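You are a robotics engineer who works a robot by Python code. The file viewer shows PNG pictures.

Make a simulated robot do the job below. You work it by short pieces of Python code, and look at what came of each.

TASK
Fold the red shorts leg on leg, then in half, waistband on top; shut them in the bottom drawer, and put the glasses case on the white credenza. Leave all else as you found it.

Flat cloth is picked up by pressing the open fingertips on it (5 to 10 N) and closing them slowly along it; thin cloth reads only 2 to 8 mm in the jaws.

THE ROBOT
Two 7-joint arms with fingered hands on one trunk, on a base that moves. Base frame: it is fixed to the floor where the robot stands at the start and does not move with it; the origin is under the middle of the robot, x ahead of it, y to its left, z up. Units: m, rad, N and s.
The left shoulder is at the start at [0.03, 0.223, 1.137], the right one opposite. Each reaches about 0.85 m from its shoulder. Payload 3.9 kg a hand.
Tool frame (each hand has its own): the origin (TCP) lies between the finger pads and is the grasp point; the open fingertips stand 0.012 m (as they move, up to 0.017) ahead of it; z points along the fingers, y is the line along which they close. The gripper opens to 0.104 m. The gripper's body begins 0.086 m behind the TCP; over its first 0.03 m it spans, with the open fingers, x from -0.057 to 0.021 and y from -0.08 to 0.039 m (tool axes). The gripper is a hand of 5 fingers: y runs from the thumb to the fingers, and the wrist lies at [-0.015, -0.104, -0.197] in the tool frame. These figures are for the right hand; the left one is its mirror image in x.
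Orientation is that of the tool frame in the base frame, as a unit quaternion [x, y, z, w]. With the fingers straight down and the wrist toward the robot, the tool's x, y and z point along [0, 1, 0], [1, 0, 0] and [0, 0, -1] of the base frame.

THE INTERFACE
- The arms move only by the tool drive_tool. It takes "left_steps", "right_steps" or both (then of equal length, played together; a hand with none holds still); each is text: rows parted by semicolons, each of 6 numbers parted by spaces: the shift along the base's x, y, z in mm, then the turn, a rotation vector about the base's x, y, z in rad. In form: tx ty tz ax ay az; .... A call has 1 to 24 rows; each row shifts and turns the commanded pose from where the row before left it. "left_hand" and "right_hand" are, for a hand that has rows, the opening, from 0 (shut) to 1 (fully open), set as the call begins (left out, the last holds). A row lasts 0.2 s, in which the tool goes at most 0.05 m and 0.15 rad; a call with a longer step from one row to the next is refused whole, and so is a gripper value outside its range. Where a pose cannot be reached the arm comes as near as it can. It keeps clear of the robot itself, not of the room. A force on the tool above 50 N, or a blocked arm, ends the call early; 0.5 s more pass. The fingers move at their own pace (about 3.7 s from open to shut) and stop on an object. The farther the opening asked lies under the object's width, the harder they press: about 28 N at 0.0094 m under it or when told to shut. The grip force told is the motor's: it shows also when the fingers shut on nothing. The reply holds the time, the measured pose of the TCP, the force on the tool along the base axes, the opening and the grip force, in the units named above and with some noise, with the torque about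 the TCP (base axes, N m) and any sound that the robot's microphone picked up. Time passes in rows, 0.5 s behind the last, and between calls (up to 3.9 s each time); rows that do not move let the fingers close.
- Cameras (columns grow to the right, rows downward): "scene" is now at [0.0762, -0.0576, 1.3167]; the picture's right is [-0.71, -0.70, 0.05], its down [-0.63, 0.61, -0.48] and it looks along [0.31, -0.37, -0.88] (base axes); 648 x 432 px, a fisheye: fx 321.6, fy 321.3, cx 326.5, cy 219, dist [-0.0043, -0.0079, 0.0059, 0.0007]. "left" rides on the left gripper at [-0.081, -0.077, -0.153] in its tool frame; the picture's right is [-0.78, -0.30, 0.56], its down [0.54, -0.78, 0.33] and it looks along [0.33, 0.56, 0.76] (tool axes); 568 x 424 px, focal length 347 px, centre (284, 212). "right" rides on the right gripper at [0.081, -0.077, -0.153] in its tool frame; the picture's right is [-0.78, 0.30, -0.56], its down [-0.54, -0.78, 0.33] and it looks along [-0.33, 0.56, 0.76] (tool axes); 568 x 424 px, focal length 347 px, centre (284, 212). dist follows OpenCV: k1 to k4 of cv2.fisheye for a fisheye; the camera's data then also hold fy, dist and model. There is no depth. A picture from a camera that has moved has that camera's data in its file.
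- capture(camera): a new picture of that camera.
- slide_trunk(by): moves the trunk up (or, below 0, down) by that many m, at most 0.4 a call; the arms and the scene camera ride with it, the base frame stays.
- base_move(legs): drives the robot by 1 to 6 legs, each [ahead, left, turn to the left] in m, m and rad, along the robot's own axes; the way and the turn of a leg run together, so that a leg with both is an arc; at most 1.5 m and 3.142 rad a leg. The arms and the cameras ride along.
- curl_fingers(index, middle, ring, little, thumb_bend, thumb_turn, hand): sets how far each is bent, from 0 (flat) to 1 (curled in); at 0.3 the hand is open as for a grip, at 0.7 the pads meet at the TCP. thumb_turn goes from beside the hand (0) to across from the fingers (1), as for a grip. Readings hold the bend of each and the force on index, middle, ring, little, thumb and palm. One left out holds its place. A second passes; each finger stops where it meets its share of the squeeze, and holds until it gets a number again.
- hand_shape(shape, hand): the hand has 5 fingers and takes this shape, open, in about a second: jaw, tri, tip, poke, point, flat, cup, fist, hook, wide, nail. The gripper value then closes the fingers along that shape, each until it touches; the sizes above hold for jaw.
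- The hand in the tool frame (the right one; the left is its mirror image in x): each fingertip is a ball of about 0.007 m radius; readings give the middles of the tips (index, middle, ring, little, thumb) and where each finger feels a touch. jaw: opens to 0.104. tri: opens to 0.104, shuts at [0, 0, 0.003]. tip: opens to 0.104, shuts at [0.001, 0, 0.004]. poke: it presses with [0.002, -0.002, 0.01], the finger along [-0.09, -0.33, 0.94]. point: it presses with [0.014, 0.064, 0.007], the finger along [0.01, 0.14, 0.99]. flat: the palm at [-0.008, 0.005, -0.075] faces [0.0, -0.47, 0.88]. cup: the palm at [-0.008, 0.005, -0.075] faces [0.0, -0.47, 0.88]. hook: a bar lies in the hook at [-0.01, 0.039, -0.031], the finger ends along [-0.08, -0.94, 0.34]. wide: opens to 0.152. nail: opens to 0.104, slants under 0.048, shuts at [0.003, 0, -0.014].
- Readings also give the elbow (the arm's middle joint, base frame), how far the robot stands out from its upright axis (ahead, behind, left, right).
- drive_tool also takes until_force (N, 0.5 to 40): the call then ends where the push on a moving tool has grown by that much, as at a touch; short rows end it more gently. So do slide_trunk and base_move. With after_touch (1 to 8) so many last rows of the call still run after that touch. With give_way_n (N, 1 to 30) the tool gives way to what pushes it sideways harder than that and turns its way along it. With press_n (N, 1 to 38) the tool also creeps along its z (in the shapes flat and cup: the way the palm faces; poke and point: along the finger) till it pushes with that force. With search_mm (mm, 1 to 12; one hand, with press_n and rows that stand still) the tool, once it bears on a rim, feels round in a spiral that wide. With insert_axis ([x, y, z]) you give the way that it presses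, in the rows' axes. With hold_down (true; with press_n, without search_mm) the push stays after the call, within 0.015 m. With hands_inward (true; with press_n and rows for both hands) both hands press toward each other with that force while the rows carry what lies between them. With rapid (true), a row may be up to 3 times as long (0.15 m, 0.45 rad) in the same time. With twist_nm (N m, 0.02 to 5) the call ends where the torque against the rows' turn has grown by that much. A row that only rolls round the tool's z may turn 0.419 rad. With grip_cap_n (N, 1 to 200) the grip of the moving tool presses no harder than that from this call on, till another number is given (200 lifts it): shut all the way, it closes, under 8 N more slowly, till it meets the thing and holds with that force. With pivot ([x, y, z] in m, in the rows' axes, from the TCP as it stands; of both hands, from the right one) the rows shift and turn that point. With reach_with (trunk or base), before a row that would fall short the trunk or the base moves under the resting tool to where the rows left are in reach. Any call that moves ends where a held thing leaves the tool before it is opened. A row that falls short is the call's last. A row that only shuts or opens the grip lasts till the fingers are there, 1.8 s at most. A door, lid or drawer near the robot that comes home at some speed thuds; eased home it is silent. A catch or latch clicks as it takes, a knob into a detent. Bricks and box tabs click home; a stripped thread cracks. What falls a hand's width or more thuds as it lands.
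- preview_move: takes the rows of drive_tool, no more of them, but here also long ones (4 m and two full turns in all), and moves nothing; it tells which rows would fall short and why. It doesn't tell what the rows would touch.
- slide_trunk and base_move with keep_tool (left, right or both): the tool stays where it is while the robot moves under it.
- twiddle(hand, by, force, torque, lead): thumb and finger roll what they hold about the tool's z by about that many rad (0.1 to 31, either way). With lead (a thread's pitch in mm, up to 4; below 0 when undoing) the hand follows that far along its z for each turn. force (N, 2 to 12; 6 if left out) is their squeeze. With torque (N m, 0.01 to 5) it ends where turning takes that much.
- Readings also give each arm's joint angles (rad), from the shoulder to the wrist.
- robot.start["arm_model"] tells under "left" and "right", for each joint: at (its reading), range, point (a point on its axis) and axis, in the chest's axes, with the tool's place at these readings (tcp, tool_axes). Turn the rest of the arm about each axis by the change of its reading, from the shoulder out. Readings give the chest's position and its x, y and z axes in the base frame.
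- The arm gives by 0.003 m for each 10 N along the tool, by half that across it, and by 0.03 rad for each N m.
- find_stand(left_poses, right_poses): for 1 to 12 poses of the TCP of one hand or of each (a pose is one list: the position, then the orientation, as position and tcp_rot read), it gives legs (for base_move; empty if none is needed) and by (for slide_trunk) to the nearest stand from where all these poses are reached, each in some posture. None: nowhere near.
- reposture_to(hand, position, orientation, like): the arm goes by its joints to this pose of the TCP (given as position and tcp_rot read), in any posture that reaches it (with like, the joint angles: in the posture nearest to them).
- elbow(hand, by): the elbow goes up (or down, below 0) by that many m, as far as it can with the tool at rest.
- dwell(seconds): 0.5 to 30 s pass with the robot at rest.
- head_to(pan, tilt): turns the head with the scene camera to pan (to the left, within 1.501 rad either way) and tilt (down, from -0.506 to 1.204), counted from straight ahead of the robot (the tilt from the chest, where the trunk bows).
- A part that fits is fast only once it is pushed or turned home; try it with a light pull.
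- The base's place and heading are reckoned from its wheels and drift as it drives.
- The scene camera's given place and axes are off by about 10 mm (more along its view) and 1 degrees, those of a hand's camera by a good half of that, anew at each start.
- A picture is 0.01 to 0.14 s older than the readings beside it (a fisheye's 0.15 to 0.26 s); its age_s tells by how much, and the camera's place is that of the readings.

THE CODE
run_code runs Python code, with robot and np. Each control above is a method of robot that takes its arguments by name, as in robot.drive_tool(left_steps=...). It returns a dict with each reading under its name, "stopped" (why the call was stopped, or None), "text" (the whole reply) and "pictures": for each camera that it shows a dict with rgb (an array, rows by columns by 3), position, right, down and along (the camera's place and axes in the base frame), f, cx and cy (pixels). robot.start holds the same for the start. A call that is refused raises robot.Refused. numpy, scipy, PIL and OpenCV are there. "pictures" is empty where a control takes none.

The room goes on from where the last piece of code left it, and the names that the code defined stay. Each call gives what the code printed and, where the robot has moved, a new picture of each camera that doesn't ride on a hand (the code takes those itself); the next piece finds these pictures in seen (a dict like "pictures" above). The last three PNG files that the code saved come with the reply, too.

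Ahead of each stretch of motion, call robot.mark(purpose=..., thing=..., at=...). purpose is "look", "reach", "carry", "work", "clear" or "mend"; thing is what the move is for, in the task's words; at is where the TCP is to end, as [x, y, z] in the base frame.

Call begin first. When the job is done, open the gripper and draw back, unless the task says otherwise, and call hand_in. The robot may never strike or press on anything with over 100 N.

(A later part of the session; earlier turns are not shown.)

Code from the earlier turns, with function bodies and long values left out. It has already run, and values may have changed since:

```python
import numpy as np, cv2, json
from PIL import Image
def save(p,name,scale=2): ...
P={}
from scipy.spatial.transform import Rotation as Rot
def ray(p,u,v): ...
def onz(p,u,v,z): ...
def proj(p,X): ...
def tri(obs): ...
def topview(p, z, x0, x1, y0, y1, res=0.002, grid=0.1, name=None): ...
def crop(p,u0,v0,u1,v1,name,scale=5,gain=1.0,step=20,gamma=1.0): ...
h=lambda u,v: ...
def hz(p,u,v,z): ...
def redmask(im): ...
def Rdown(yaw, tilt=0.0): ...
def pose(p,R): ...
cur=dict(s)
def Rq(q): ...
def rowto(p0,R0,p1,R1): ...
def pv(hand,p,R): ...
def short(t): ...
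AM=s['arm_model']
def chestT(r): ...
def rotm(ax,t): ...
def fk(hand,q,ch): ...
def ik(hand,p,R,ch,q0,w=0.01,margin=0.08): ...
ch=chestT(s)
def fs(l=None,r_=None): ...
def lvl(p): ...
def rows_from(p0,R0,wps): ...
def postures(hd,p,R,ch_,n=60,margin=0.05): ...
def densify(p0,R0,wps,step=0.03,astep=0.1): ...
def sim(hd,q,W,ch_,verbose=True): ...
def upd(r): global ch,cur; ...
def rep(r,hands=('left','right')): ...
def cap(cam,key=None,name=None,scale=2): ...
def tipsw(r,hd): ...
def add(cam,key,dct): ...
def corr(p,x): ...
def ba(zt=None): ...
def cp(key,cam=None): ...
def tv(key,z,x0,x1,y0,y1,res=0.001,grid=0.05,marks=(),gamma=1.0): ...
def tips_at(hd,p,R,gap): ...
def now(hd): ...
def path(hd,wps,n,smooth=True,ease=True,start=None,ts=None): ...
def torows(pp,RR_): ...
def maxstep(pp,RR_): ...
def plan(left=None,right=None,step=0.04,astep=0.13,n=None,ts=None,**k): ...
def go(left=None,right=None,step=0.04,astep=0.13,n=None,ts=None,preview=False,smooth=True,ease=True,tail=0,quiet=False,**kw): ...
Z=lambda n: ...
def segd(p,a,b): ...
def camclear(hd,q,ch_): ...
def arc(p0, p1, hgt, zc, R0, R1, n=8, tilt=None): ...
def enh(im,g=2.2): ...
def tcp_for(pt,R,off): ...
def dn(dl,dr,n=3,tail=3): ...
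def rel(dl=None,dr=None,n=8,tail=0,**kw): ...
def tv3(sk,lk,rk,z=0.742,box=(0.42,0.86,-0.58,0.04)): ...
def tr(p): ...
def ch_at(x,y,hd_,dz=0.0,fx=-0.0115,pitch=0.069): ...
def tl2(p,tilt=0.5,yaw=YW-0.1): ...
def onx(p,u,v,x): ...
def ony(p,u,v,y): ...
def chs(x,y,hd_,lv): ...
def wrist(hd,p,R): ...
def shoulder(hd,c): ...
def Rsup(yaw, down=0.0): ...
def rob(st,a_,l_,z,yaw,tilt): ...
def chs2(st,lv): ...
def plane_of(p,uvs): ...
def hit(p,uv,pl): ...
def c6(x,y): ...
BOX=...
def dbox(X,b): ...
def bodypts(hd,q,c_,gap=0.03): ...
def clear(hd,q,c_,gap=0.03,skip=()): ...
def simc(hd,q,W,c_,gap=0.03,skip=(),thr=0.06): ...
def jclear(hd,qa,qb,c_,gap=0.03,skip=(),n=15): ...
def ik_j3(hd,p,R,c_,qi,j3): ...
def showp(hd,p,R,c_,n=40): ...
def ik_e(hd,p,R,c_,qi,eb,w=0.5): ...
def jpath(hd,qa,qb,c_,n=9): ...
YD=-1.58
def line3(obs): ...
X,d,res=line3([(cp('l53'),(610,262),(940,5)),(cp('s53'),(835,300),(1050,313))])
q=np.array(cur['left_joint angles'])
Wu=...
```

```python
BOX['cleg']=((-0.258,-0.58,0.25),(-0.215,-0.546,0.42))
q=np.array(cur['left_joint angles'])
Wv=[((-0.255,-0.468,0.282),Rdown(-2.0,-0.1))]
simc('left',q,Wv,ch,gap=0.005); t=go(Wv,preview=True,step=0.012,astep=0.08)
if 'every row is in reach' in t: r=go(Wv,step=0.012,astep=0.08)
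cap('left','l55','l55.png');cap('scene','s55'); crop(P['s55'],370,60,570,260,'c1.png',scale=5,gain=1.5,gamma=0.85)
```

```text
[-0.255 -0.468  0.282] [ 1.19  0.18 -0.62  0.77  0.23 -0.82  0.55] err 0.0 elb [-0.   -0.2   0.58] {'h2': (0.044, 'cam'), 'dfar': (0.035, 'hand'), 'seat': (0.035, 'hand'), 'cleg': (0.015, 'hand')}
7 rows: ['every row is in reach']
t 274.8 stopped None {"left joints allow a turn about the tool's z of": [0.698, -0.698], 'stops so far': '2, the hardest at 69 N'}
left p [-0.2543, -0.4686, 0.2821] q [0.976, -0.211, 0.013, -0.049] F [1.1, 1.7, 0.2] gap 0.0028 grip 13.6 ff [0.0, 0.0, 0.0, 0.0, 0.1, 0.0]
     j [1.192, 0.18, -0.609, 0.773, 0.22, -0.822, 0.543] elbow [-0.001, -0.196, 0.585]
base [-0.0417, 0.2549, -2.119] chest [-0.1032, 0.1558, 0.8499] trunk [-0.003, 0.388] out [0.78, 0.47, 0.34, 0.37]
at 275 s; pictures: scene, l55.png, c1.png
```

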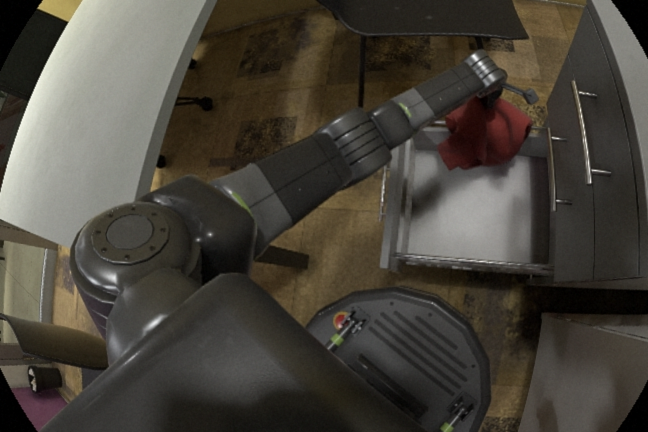

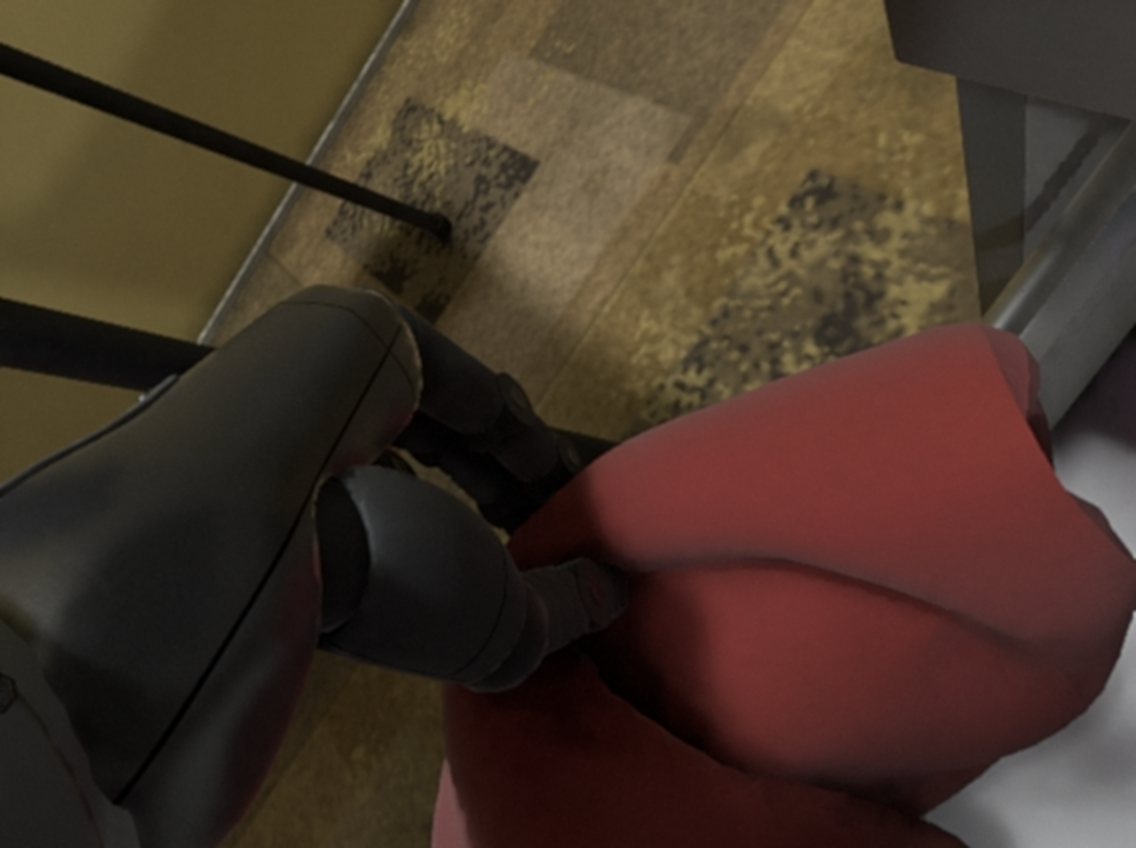

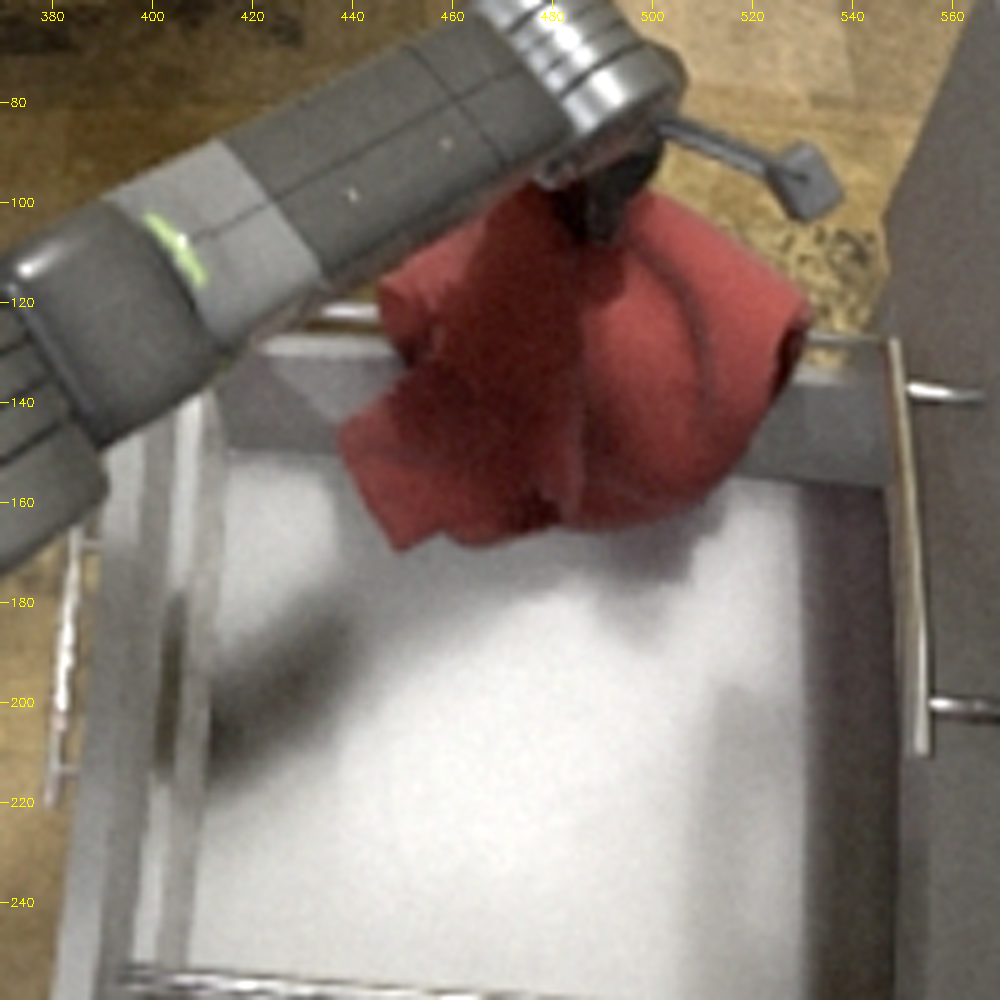

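```python
q=np.array(cur['left_joint angles'])
BOX['h2']=((-0.39,-0.338,0.394),(-0.345,-0.167,0.41))
Wr=[((-0.257,-0.425,0.277),Rdown(-1.98,-0.02)),((-0.252,-0.37,0.267),Rdown(-1.9,0.15)),((-0.248,-0.30,0.238),Rdown(-1.8,0.3)),((-0.25,-0.235,0.18),Rdown(-1.6,0.2))]
We=[((-0.255,-0.18,0.125),Rdown(-1.5,-0.12)),((-0.255,-0.16,0.095),Rdown(-1.5,-0.3))]
simc('left',q,Wr+We,ch,gap=0.005); t=go(Wr,preview=True,step=0.016,astep=0.08)
if 'every row is in reach' in t: r=go(Wr,step=0.016,astep=0.08)
cap('left','l56','l56.png');cap('scene','s56'); crop(P['s56'],370,90,570,290,'c1.png',scale=5,gain=1.5,gamma=0.85)
```

```text
[-0.257 -0.425  0.277] [ 1.02  0.2  -0.61  1.04  0.03 -0.86  0.73] err 0.0 elb [ 0.03 -0.16  0.55] {'h2': (0.026, 'cam'), 'dfar': (0.022, 'hand'), 'cleg': (0.044, 'hand')}
    [-0.252 -0.37   0.267] [ 0.79  0.17 -0.6   1.26 -0.39 -0.86  1.04] err 0.0 elb [ 0.06 -0.1   0.52] {'h2': (0.025, 'cam'), 'dfar': (0.02, 'hand')}
    [-0.248 -0.3    0.238] [ 0.61  0.08 -0.66  1.25 -0.89 -0.88  1.46] err 0.0 elb [ 0.06 -0.04  0.5 ] {'h2': (0.026, 'cam'), 'dfar': (0.056, 'hand')}
    [-0.25  -0.235  0.18 ] [ 0.61 -0.09 -0.66  0.98 -1.01 -0.99  1.71] err 0.0 elb [ 0.01 -0.01  0.51] {'cab': (0.039, 'cam'), 'h2': (0.039, 'cam'), 'dnear': (0.045, 'hand')}
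    [-0.255 -0.18   0.125] [ 0.67 -0.19 -0.54  0.77 -0.75 -0.91  1.62] err 0.0 elb [-0.02 -0.01  0.52] {'cab': (0.027, 'cam'), 'dnear': (0.014, 'hand')}
    [-0.255 -0.16   0.095] [ 0.76 -0.22 -0.47  0.55 -0.58 -0.79  1.52] err 0.0 elb [-0.05 -0.03  0.53] {'cab': (0.028, 'cam'), 'dnear': (0.012, 'hand')}
23 rows: ['every row is in reach']
t 280.0 stopped None {"left joints allow a turn about the tool's z of": [2.094, -0.698], 'stops so far': '2, the hardest at 69 N'}
left p [-0.2496, -0.2347, 0.1804] q [0.995, -0.016, -0.002, 0.101] F [0.2, -0.1, -0.5] gap 0.0028 grip 13.7 ff [0.1, 0.0, 0.1, 0.1, 0.0, 0.0]
     j [0.648, -0.028, -0.785, 1.002, -0.899, -1.052, 1.759] elbow [0.022, -0.022, 0.507]
base [-0.0417, 0.2549, -2.119] chest [-0.1034, 0.1563, 0.8491] trunk [-0.003, 0.388] out [0.56, 0.47, 0.29, 0.37]
at 280 s; pictures: scene, l56.png, c1.png
```

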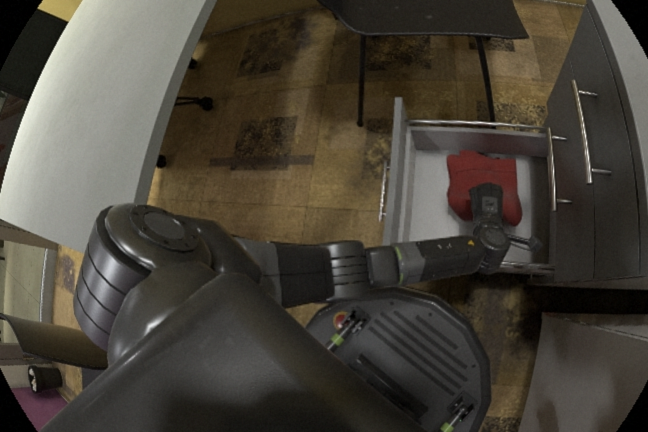

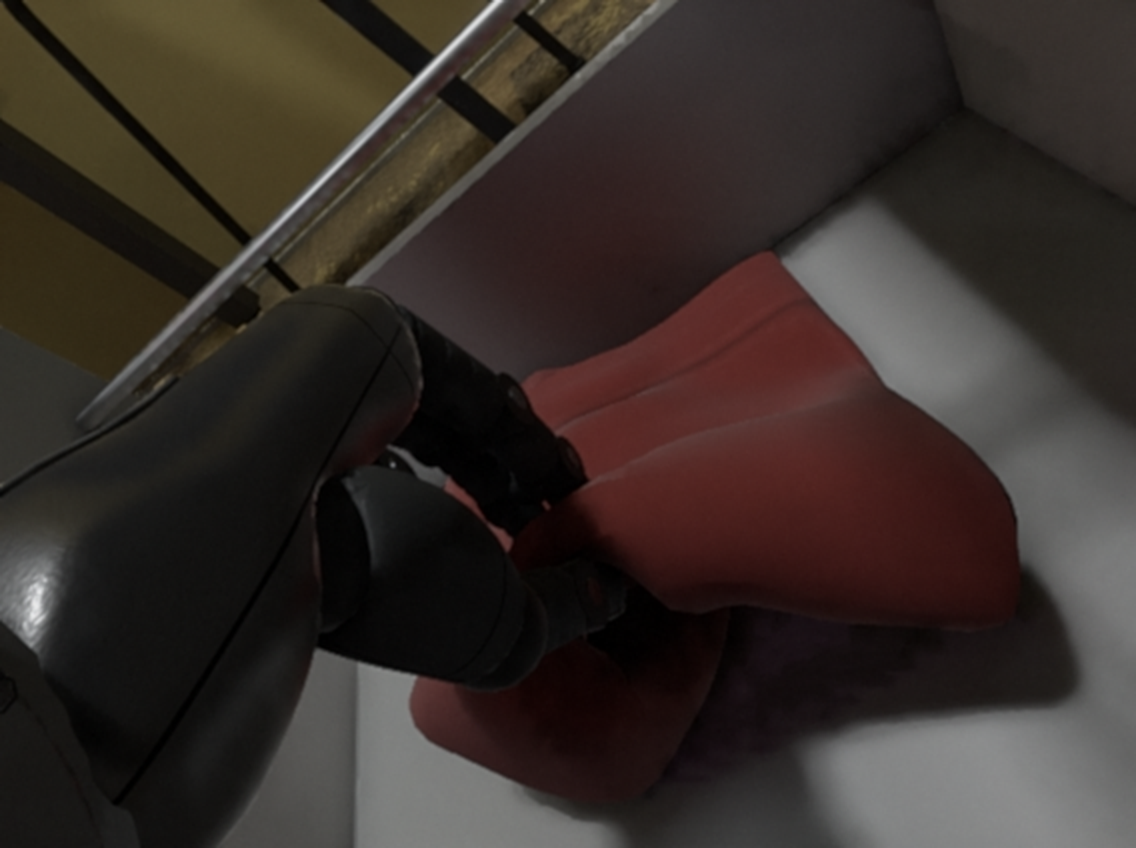

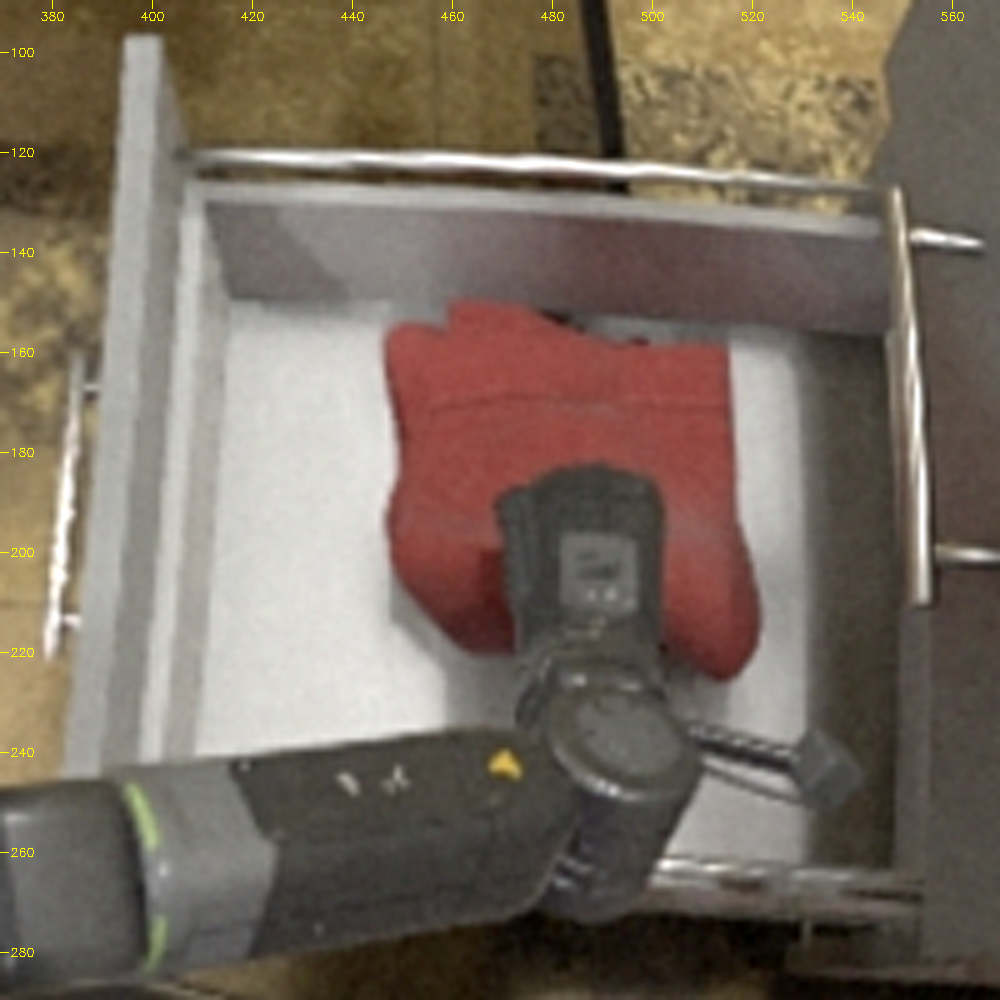

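```python
crop(P['l56'],180,100,540,424,'c1.png',scale=3,gain=2.6,step=20,gamma=0.6)
Image.fromarray(np.hstack([tv('l56',0.085,-0.42,0.0,-0.47,-0.05,res=0.0007,gamma=0.6),tv('s56',0.085,-0.42,0.0,-0.47,-0.05,res=0.0007,gamma=0.6)])).save('t.png')
crop(P['s55'],425,90,545,185,'c2.png',scale=9,gain=2.4,gamma=0.8,step=10)
```

```text
at 280 s; pictures: c1.png, t.png, c2.png
```

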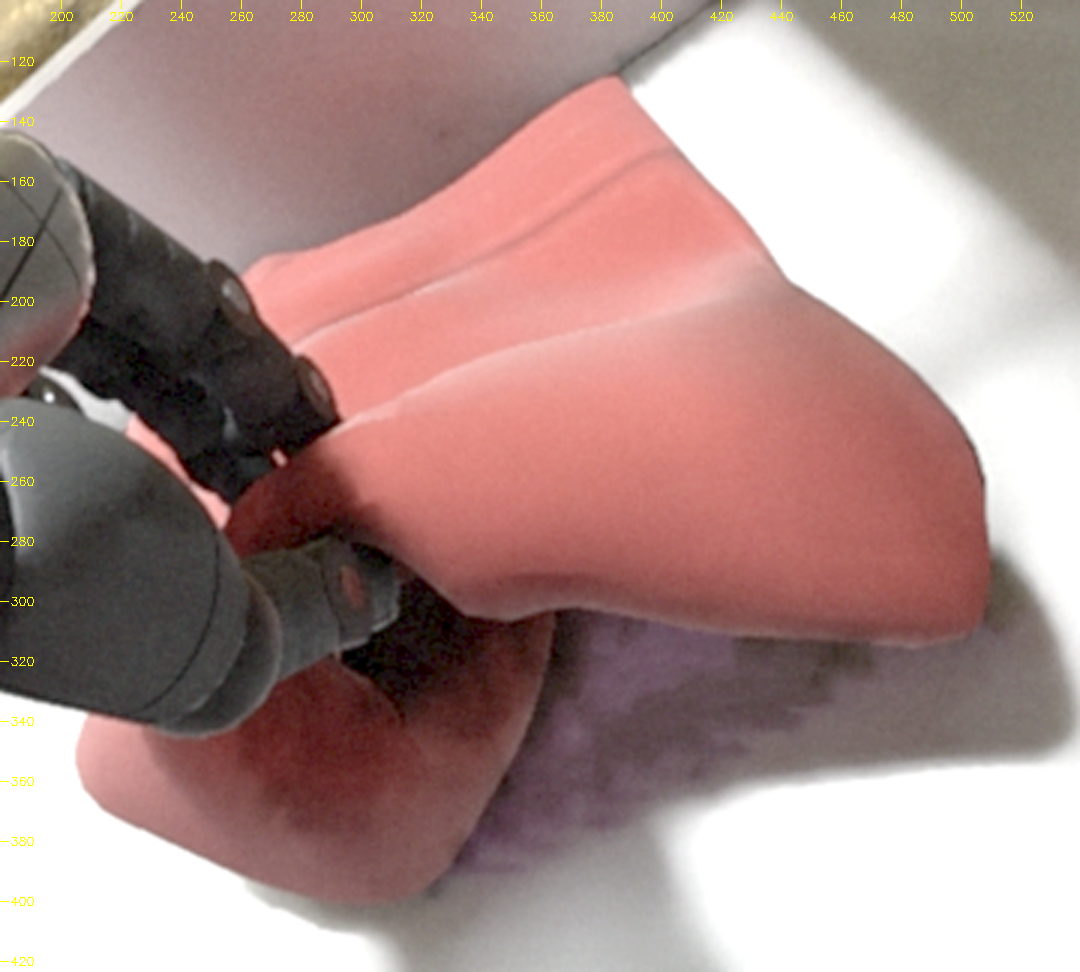

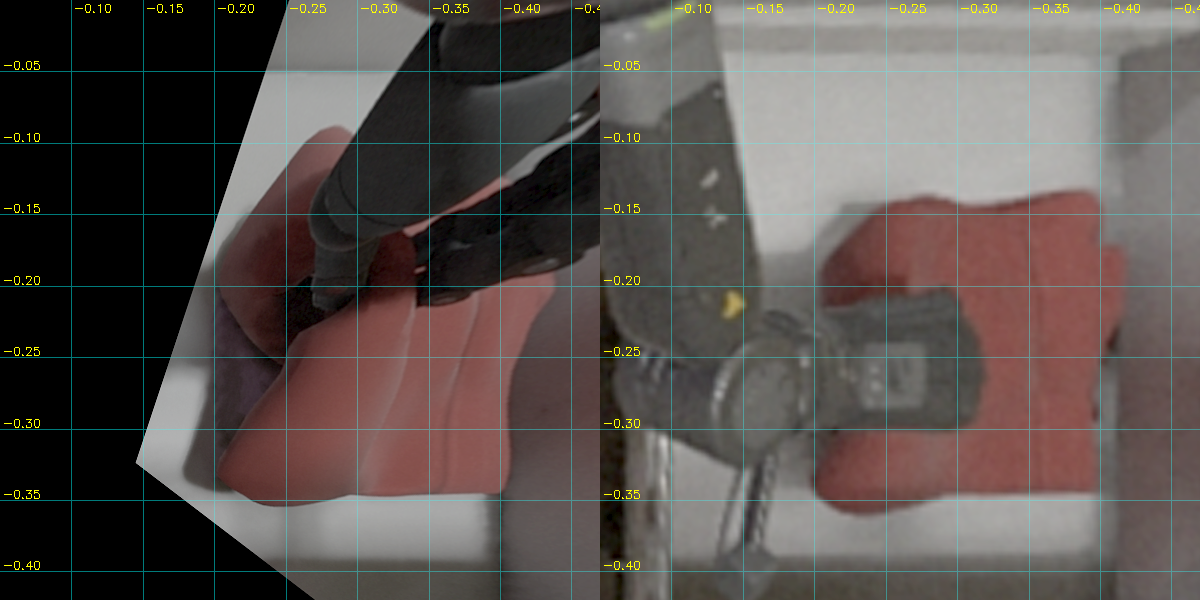

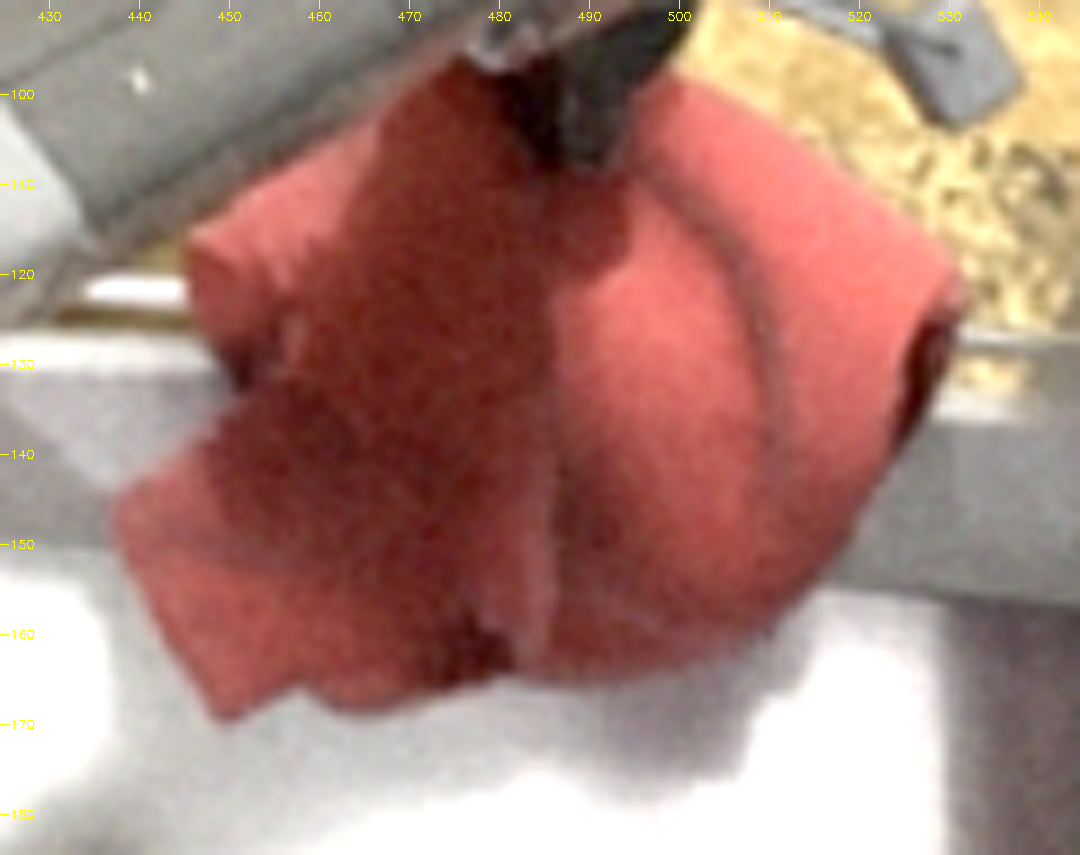

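```python
E_=(-0.05,0.255,-1.85); cE=chs2(E_,-0.25)
def Rr(yaw,tilt,roll=0.0):  # roll>0 leans the wrist toward +x
    return Rot.from_rotvec([0,roll,0]).as_matrix()@Rdown(yaw,tilt)
def hh(ql,qr,c_):
    A=bodypts('left',ql,c_); B=bodypts('right',qr,c_)
    def stalk(L):
        cam=L[-1][1]; wr=[l for l in L if l[0]=='hand'][1][1]
        return L+[('stalk',wr+(cam-wr)*t,0.008) for t in(0.5,0.75)]
    A=stalk(A);B=stalk(B); best=(9,)
    for a in A:
        for b in B:
            d=np.linalg.norm(a[1]-b[1])-a[2]-b[2]
            if d<best[0]: best=(round(d,3),a[0],b[0])
    return best
def two(seq,c_,ql,qr,gap=0.03):
    for nm,(pl,Rl),(pr,Rr_) in seq:
        ql,el,_,ptl=ik('left',np.array(pl),Rl,c_,ql); qr,er,_,ptr=ik('right',np.array(pr),Rr_,c_,qr)
        print(nm,'err',round(el,3),round(er,3),'hh',hh(ql,qr,c_))
        print('   L',ql.round(2),ptl[3].round(2),{k:v for k,v in clear('left',ql,c_,gap).items() if v[0]<0.04})
        print('   R',qr.round(2),ptr[3].round(2),{k:v for k,v in clear('right',qr,c_,gap).items() if v[0]<0.04})
    return ql,qr
ql=np.array(cur['left_joint angles']); qr=np.array([0.6,0.0,0.0,1.0,0,-0.8,-0.3]); print(np.array(AM['right']['range']).round(2), cur['right_joint angles'])
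xl,xr=-0.108,-0.28
seq=[('R pinch',((-0.1,-0.3,0.3),Rdown(-1.57,-0.2)),((xr,-0.215,0.085),Rr(-1.57,0.0))),
('L pinch',((xl,-0.215,0.085),Rdown(-1.57,0.0)),((xr,-0.225,0.09),Rr(-1.57,-0.5))),
('mid',((xl,-0.28,0.22),Rdown(-1.57,0.25)),((xr,-0.28,0.22),Rr(-1.57,-0.25,0.05))),
('top',((xl,-0.38,0.33),Rdown(-1.57,0.35)),((xr,-0.38,0.33),Rr(-1.57,-0.15,0.05))),
('end',((xl,-0.195,0.09),Rdown(-1.57,-0.1)),((xr,-0.195,0.09),Rr(-1.57,-0.55)))]
two(seq,cE,ql,qr)
seq=[('R pinch',((xl,-0.225,0.09),Rdown(-1.57,-0.5)),((xr,-0.215,0.085),Rr(-1.57,0.0))),
('mid',((xl,-0.28,0.22),Rdown(-1.57,-0.2)),((xr,-0.28,0.22),Rr(-1.57,0.3,0.05))),
('top',((xl,-0.38,0.33),Rdown(-1.57,-0.1)),((xr,-0.38,0.33),Rr(-1.57,0.4,0.05))),
('end',((xl,-0.195,0.09),Rdown(-1.57,-0.55)),((xr,-0.195,0.09),Rr(-1.57,-0.1)))]
print(); _=two(seq,cE,ql,qr)
```

```text
[[-1.15  2.97]
 [-0.4   2.57]
 [-2.57  2.57]
 [ 0.03  2.51]
 [-2.86  2.86]
 [-2.01  2.01]
 [-3.    3.  ]] [-1.023, 0.246, 0.185, 2.126, 0.152, 0.152, 0.154]
R pinch err 0.0 0.0 hh (np.float64(0.154), 'hand', 'cam')
   L [ 1.19  0.17 -0.61  1.58 -0.1  -1.36  0.91] [ 0.15 -0.04  0.51] {'dfront': (0.035, 'hand')}
   R [ 1.17 -0.11 -0.12  0.59  0.12 -0.13 -0.29] [-0.29  0.09  0.51] {'dnear': (0.003, 'fore')}
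L pinch err 0.0 0.014 hh (np.float64(0.041), 'cam', 'cam')
   L [ 1.18 -0.02 -0.94  0.66 -0.78 -0.7   1.82] [ 0.08 -0.01  0.51] {'dfront': (0.004, 'fore'), 'dinner': (0.013, 'hand'), 'dnear': (0.003, 'fore')}
   R [ 1.56 -0.18 -0.02  0.13 -0.22 -0.52  0.01] [-0.3  -0.03  0.57] {'cab': (0.031, 'upper'), 'h2': (0.006, 'fore')}
mid err 0.0 0.0 hh (np.float64(0.039), 'cam', 'cam')
   L [ 1.09  0.18 -0.9   1.3  -0.79 -1.01  1.58] [ 0.15 -0.    0.51] {'dfront': (0.026, 'hand')}
   R [ 1.22 -0.22 -0.08  1.1  -0.21 -0.95 -0.11] [-0.26  0.06  0.52] {'h2': (0.027, 'hand')}
top err 0.0 0.0 hh (np.float64(0.038), 'cam', 'cam')
   L [ 1.24  0.25 -0.83  1.5  -0.61 -1.1   1.34] [ 0.16 -0.06  0.52] {'table': (0.038, 'upper')}
   R [ 1.45 -0.27 -0.08  1.12 -0.21 -1.1  -0.1 ] [-0.26 -0.    0.55] {'h1': (0.023, 'fore'), 'h2': (0.029, 'hand')}
end err 0.0 0.006 hh (np.float64(0.027), 'cam', 'cam')
   L [ 1.13  0.01 -0.88  0.79 -0.61 -0.74  1.59] [ 0.1  -0.    0.51] {'dfront': (0.007, 'fore'), 'dinner': (0.013, 'hand'), 'dnear': (0.016, 'hand')}
   R [ 1.54 -0.17 -0.15  0.13 -0.1  -0.58  0.02] [-0.3  -0.02  0.56] {'cab': (0.032, 'upper'), 'h2': (0.008, 'fore')}

R pinch err 0.0 0.0 hh (np.float64(0.052), 'cam', 'cam')
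   L [ 1.37 -0.13 -0.46  0.43 -0.07 -0.72  0.81] [ 0.04 -0.07  0.53] {'dfront': (0.025, 'fore'), 'dinner': (0.013, 'hand')}
   R [ 1.17 -0.11 -0.12  0.59  0.12 -0.13 -0.29] [-0.29  0.09  0.51] {'dnear': (0.003, 'fore')}
mid err 0.0 0.0 hh (np.float64(0.043), 'cam', 'cam')
   L [ 1.09  0.   -0.47  1.32 -0.29 -1.09  0.85] [0.1 0.  0.5] {'dfront': (0.026, 'hand')}
   R [ 0.95 -0.13 -0.13  1.23  0.07 -0.27 -0.31] [-0.26  0.15  0.5 ] {'h2': (0.035, 'hand')}
top err 0.0 0.0 hh (np.float64(0.043), 'cam', 'cam')
   L [ 1.29  0.03 -0.41  1.44 -0.21 -1.27  0.72] [ 0.1  -0.06  0.52] {}
   R [ 1.13 -0.21 -0.1   1.34  0.01 -0.46 -0.29] [-0.25  0.09  0.51] {'h2': (0.019, 'hand')}
end err 0.0 0.0 hh (np.float64(0.033), 'cam', 'cam')
   L [ 1.28 -0.13 -0.38  0.57 -0.11 -0.8   0.75] [ 0.05 -0.04  0.52] {'dfront': (0.023, 'fore'), 'dinner': (0.013, 'hand')}
   R [ 1.1  -0.14 -0.04  0.74  0.01 -0.32 -0.26] [-0.28  0.1   0.51] {'dnear': (0.016, 'hand')}
at 280 s; pictures: none, as the robot has not moved
```

```python
robot.mark(purpose='mend',thing='folded red shorts (tucked corners)',at=[-0.207,-0.208,0.092])
q=np.array(cur['left_joint angles'])
Wl=[((-0.222,-0.208,0.14),Rdown(-1.6,0.0)),((-0.207,-0.208,0.094),Rdown(-1.6,-0.1))]
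simc('left',q,Wl,ch,gap=0.005)
r=go(Wl,step=0.015)
cap('left','l57','l57.png');cap('scene','s57'); crop(P['s57'],370,90,570,290,'c1.png',scale=5,gain=1.5,gamma=0.85)
```

```text
[-0.222 -0.208  0.14 ] [ 0.62 -0.   -0.73  0.98 -0.7  -0.95  1.64] err 0.0 elb [ 0.03 -0.02  0.5 ] {'cab': (0.05, 'cam'), 'dnear': (0.029, 'hand')}
    [-0.207 -0.208  0.094] [ 0.7  -0.04 -0.71  0.71 -0.63 -0.78  1.67] err 0.0 elb [ 0.01 -0.04  0.51] {'dnear': (0.026, 'fore')}
t 282.6 stopped None {"left joints allow a turn about the tool's z of": [1.571, -0.524], 'stops so far': '2, the hardest at 69 N'}
left p [-0.2109, -0.2098, 0.1009] q [0.999, -0.016, 0.001, -0.05] F [0.7, 1.4, 21.7] gap 0.0031 grip 14.3 ff [0.0, 0.0, 0.0, 0.0, 0.0, 0.1]
     j [0.709, -0.017, -0.744, 0.749, -0.579, -0.806, 1.653] elbow [0.015, -0.042, 0.511]
base [-0.0417, 0.255, -2.119] chest [-0.1026, 0.1581, 0.8501] trunk [-0.003, 0.388] out [0.54, 0.47, 0.29, 0.37]
at 283 s; pictures: scene, l57.png, c1.png
```

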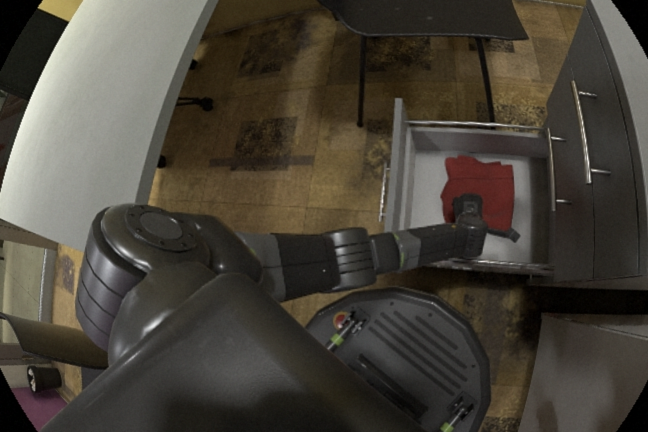

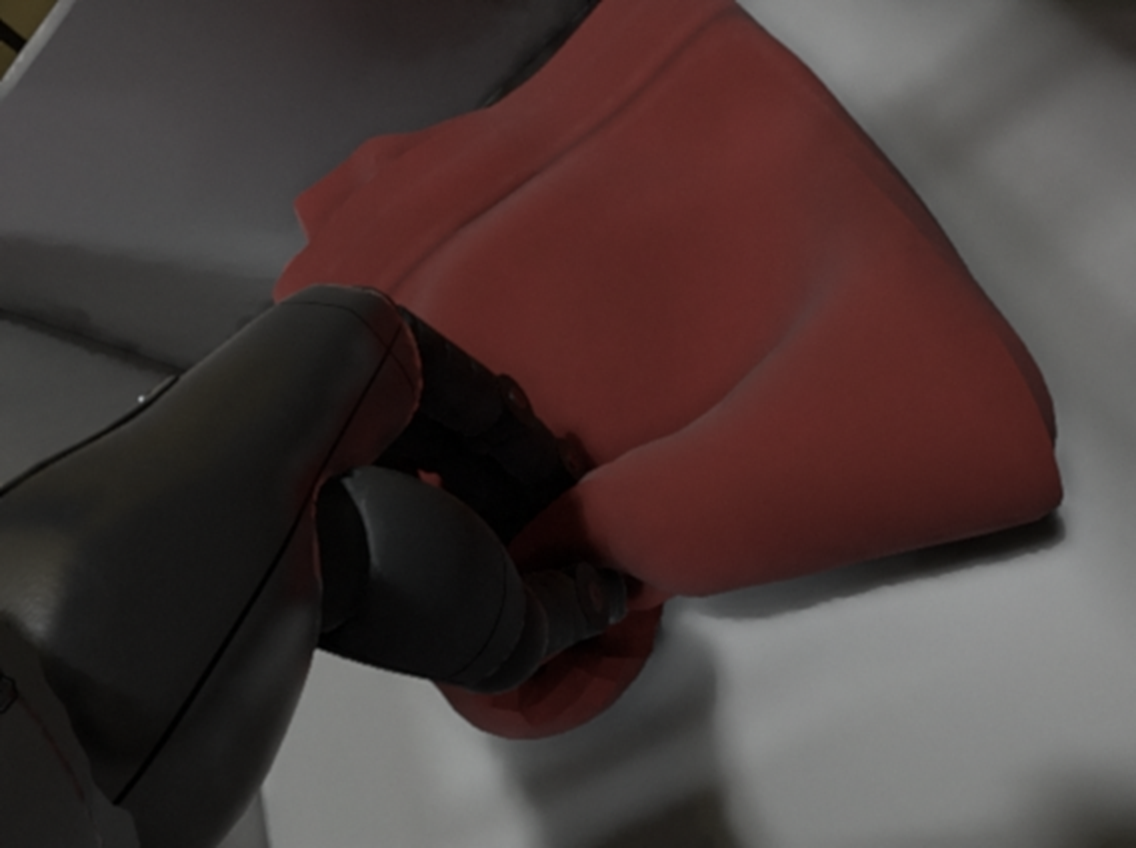

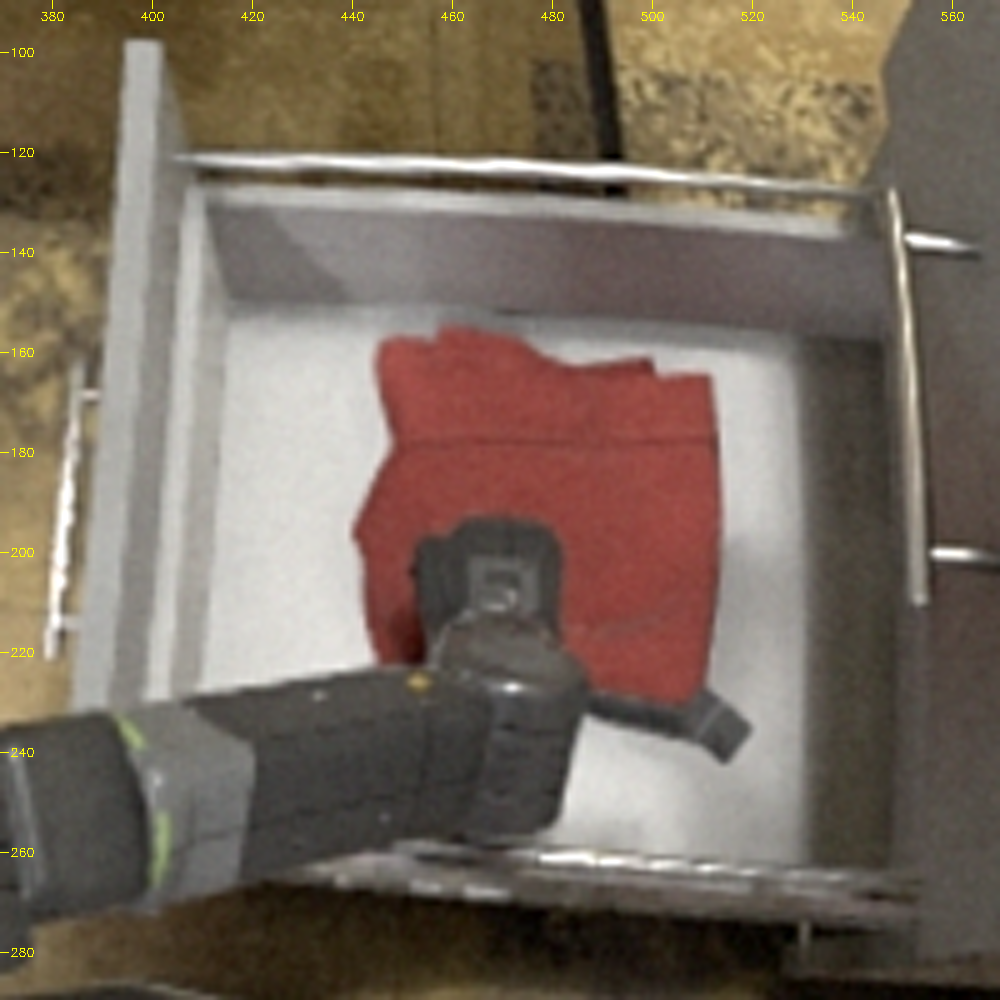

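```python
robot.mark(purpose='mend',thing='folded red shorts (tucked corners)',at=[-0.142,-0.478,0.284])
q=np.array(cur['left_joint angles'])
Wu=[((-0.212,-0.225,0.17),Rdown(-1.6,0.0)),((-0.2,-0.28,0.29),Rdown(-1.6,0.05)),((-0.155,-0.35,0.345),Rdown(-1.6,0.0)),((-0.142,-0.42,0.325),Rdown(-1.6,-0.1)),((-0.142,-0.478,0.284),Rdown(-1.6,-0.18))]
simc('left',q,Wu,ch,gap=0.005); t=go(Wu,preview=True,step=0.026)
if 'every row is in reach' in t: r=go(Wu,step=0.026)
cap('left','l58','l58.png');cap('scene','s58'); crop(P['s58'],385,65,545,205,'c1.png',scale=7,gain=2.0,gamma=0.8,step=10)
```

```text
[-0.212 -0.225  0.17 ] [ 0.61  0.08 -0.74  1.15 -0.59 -1.03  1.55] err 0.0 elb [ 0.06 -0.03  0.51] {'dnear': (0.038, 'hand')}
    [-0.2  -0.28  0.29] [ 0.61  0.22 -0.67  1.61 -0.44 -1.3   1.28] err 0.0 elb [ 0.1  -0.06  0.51] {'h2': (0.04, 'cam')}
    [-0.155 -0.35   0.345] [ 0.69  0.37 -0.53  1.73 -0.17 -1.37  1.1 ] err 0.0 elb [ 0.13 -0.1   0.53] {}
    [-0.142 -0.42   0.325] [ 0.84  0.39 -0.46  1.45  0.04 -1.25  0.96] err 0.0 elb [ 0.11 -0.15  0.54] {}
    [-0.142 -0.478  0.284] [ 1.04  0.32 -0.45  0.99  0.15 -1.05  0.82] err 0.0 elb [ 0.06 -0.18  0.57] {'dfar': (0.043, 'hand'), 'seat': (0.04, 'hand')}
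24 rows: ['every row is in reach']
t 288.8 stopped None {"left joints allow a turn about the tool's z of": [1.222, -0.873], 'stops so far': '2, the hardest at 69 N'}
left p [-0.1386, -0.476, 0.276] q [0.996, -0.015, 0.001, -0.091] F [0.4, 3.3, 0.7] gap 0.0019 grip 14.3 ff [0.0, 0.0, 0.0, 0.0, 0.1, 0.0]
     j [1.028, 0.325, -0.438, 0.997, 0.148, -1.04, 0.808] elbow [0.065, -0.182, 0.564]
base [-0.0417, 0.255, -2.119] chest [-0.103, 0.1556, 0.8494] trunk [-0.003, 0.388] out [0.73, 0.47, 0.39, 0.37]
at 289 s; pictures: scene, l58.png, c1.png
```

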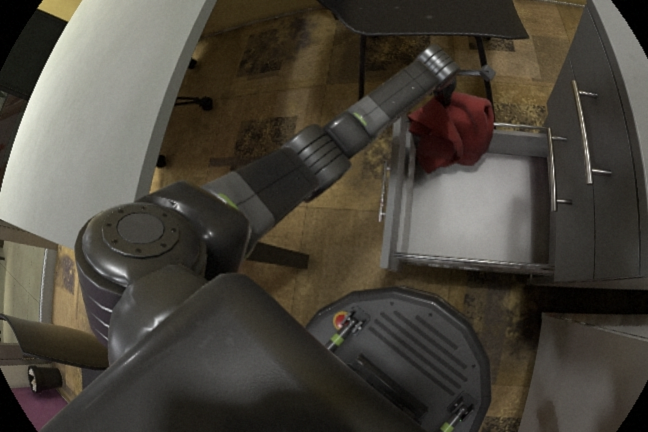

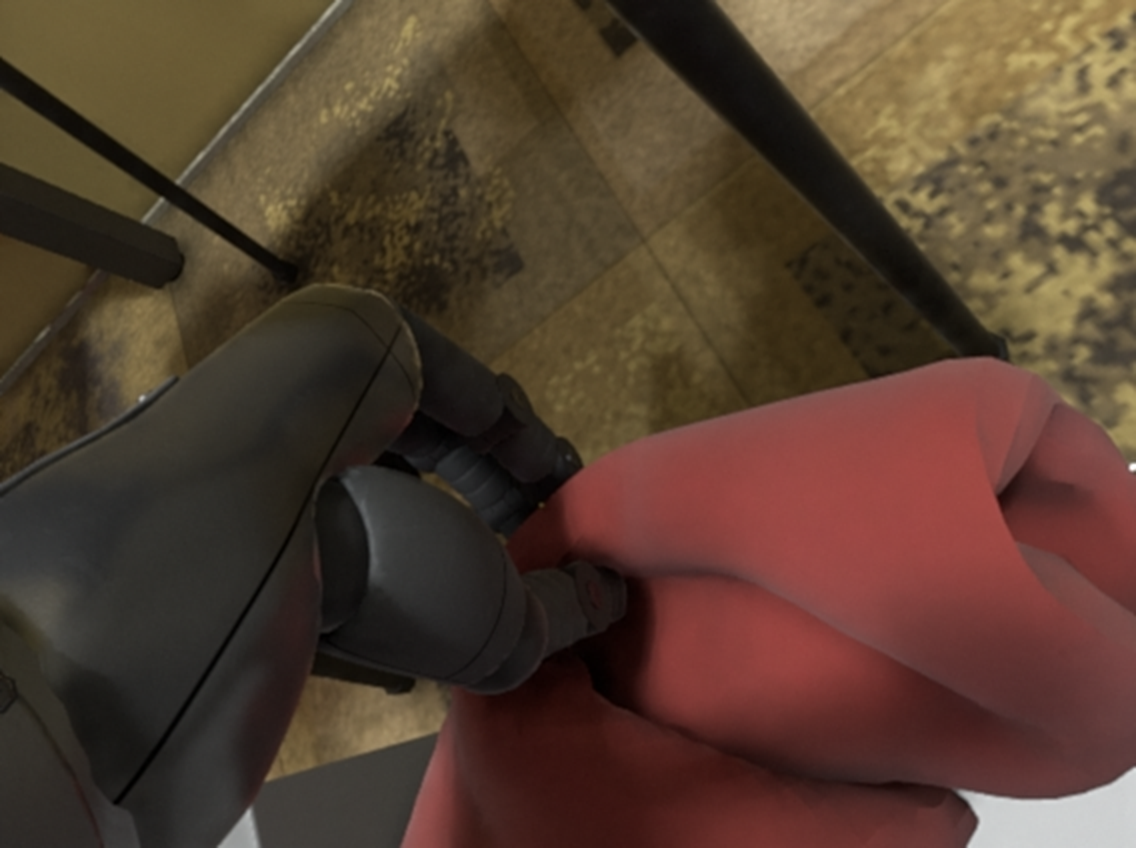

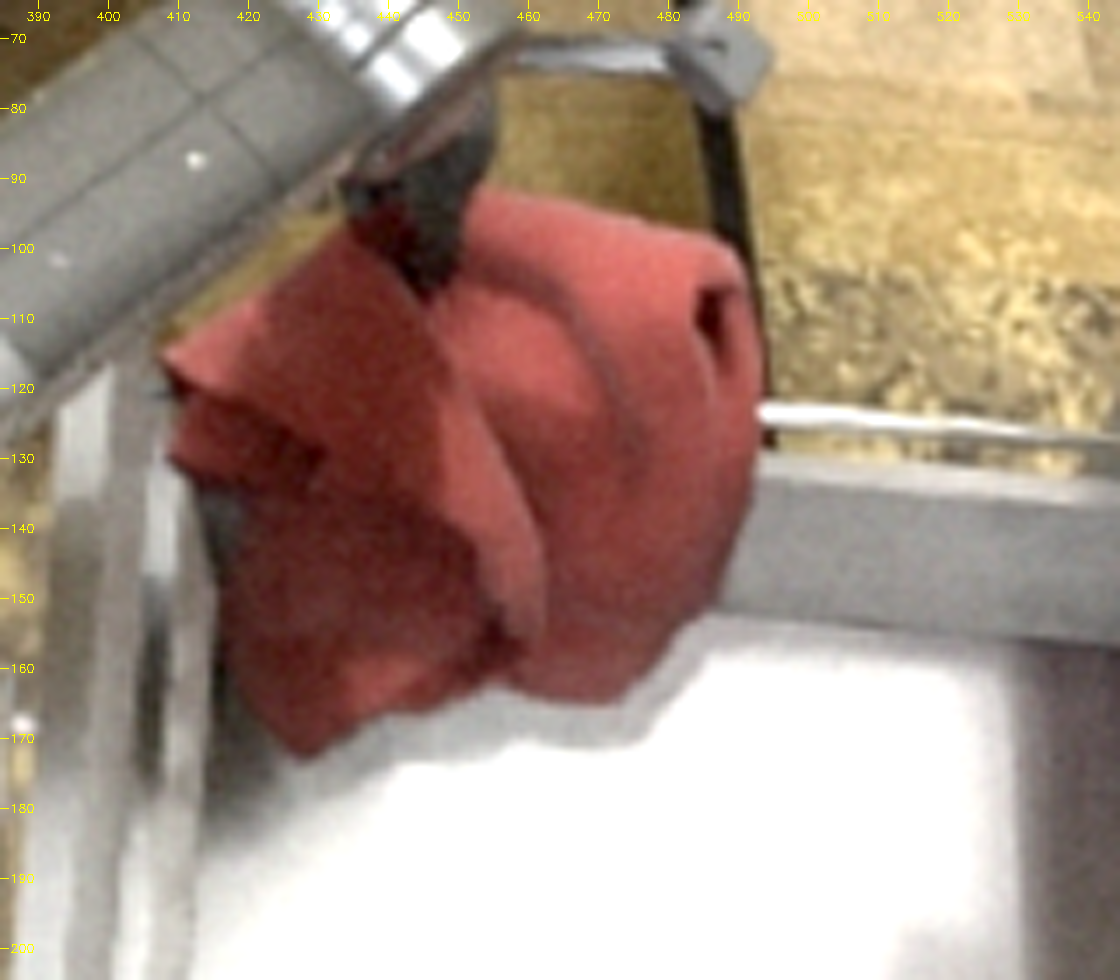

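```python
s_=cp('s58'); l_=cp('l58')
for uv in[(461,157),(462,150),(457,156)]: print(uv,tri([(l_,*h(975,812)),(s_,*uv)]))
for z in(0.08,0.1,0.12,0.14,0.16,0.18,0.2): print(z,onz(s_,460,156,z).round(3),onz(l_,*h(975,815),z).round(3),'B',onz(s_,473,165,z).round(3),'W+',onz(s_,428,172,z).round(3))
crop(P['l58'],200,170,568,424,'c1.png',scale=3,gain=1.8,step=20,gamma=0.7)
im=tv('s5',0.735,0.25,0.95,-0.75,0.05); im0=tv('scene0',0.733,0.2,1.0,-0.75,0.05); Image.fromarray(im0).save('t.png')
```

```text
(461, 157) (array([-0.1751, -0.3618,  0.1612]), [0.0005, 0.0005])
(462, 150) (array([-0.1782, -0.3689,  0.1915]), [0.002, 0.002])
(457, 156) (array([-0.1694, -0.363 ,  0.1603]), [0.0062, 0.0062])
0.08 [-0.175 -0.399  0.08 ] [-0.163 -0.343  0.08 ] B [-0.214 -0.372  0.08 ] W+ [-0.079 -0.344  0.08 ]
0.1 [-0.174 -0.39   0.1  ] [-0.166 -0.347  0.1  ] B [-0.212 -0.364  0.1  ] W+ [-0.08  -0.337  0.1  ]
0.12 [-0.173 -0.382  0.12 ] [-0.169 -0.352  0.12 ] B [-0.211 -0.356  0.12 ] W+ [-0.082 -0.33   0.12 ]
0.14 [-0.173 -0.374  0.14 ] [-0.172 -0.356  0.14 ] B [-0.209 -0.349  0.14 ] W+ [-0.083 -0.322  0.14 ]
0.16 [-0.172 -0.365  0.16 ] [-0.175 -0.361  0.16 ] B [-0.208 -0.341  0.16 ] W+ [-0.085 -0.315  0.16 ]
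0.18 [-0.171 -0.357  0.18 ] [-0.178 -0.365  0.18 ] B [-0.206 -0.333  0.18 ] W+ [-0.086 -0.308  0.18 ]
0.2 [-0.171 -0.349  0.2  ] [-0.181 -0.37   0.2  ] B [-0.205 -0.325  0.2  ] W+ [-0.088 -0.301  0.2  ]
at 289 s; pictures: c1.png, t.png
```

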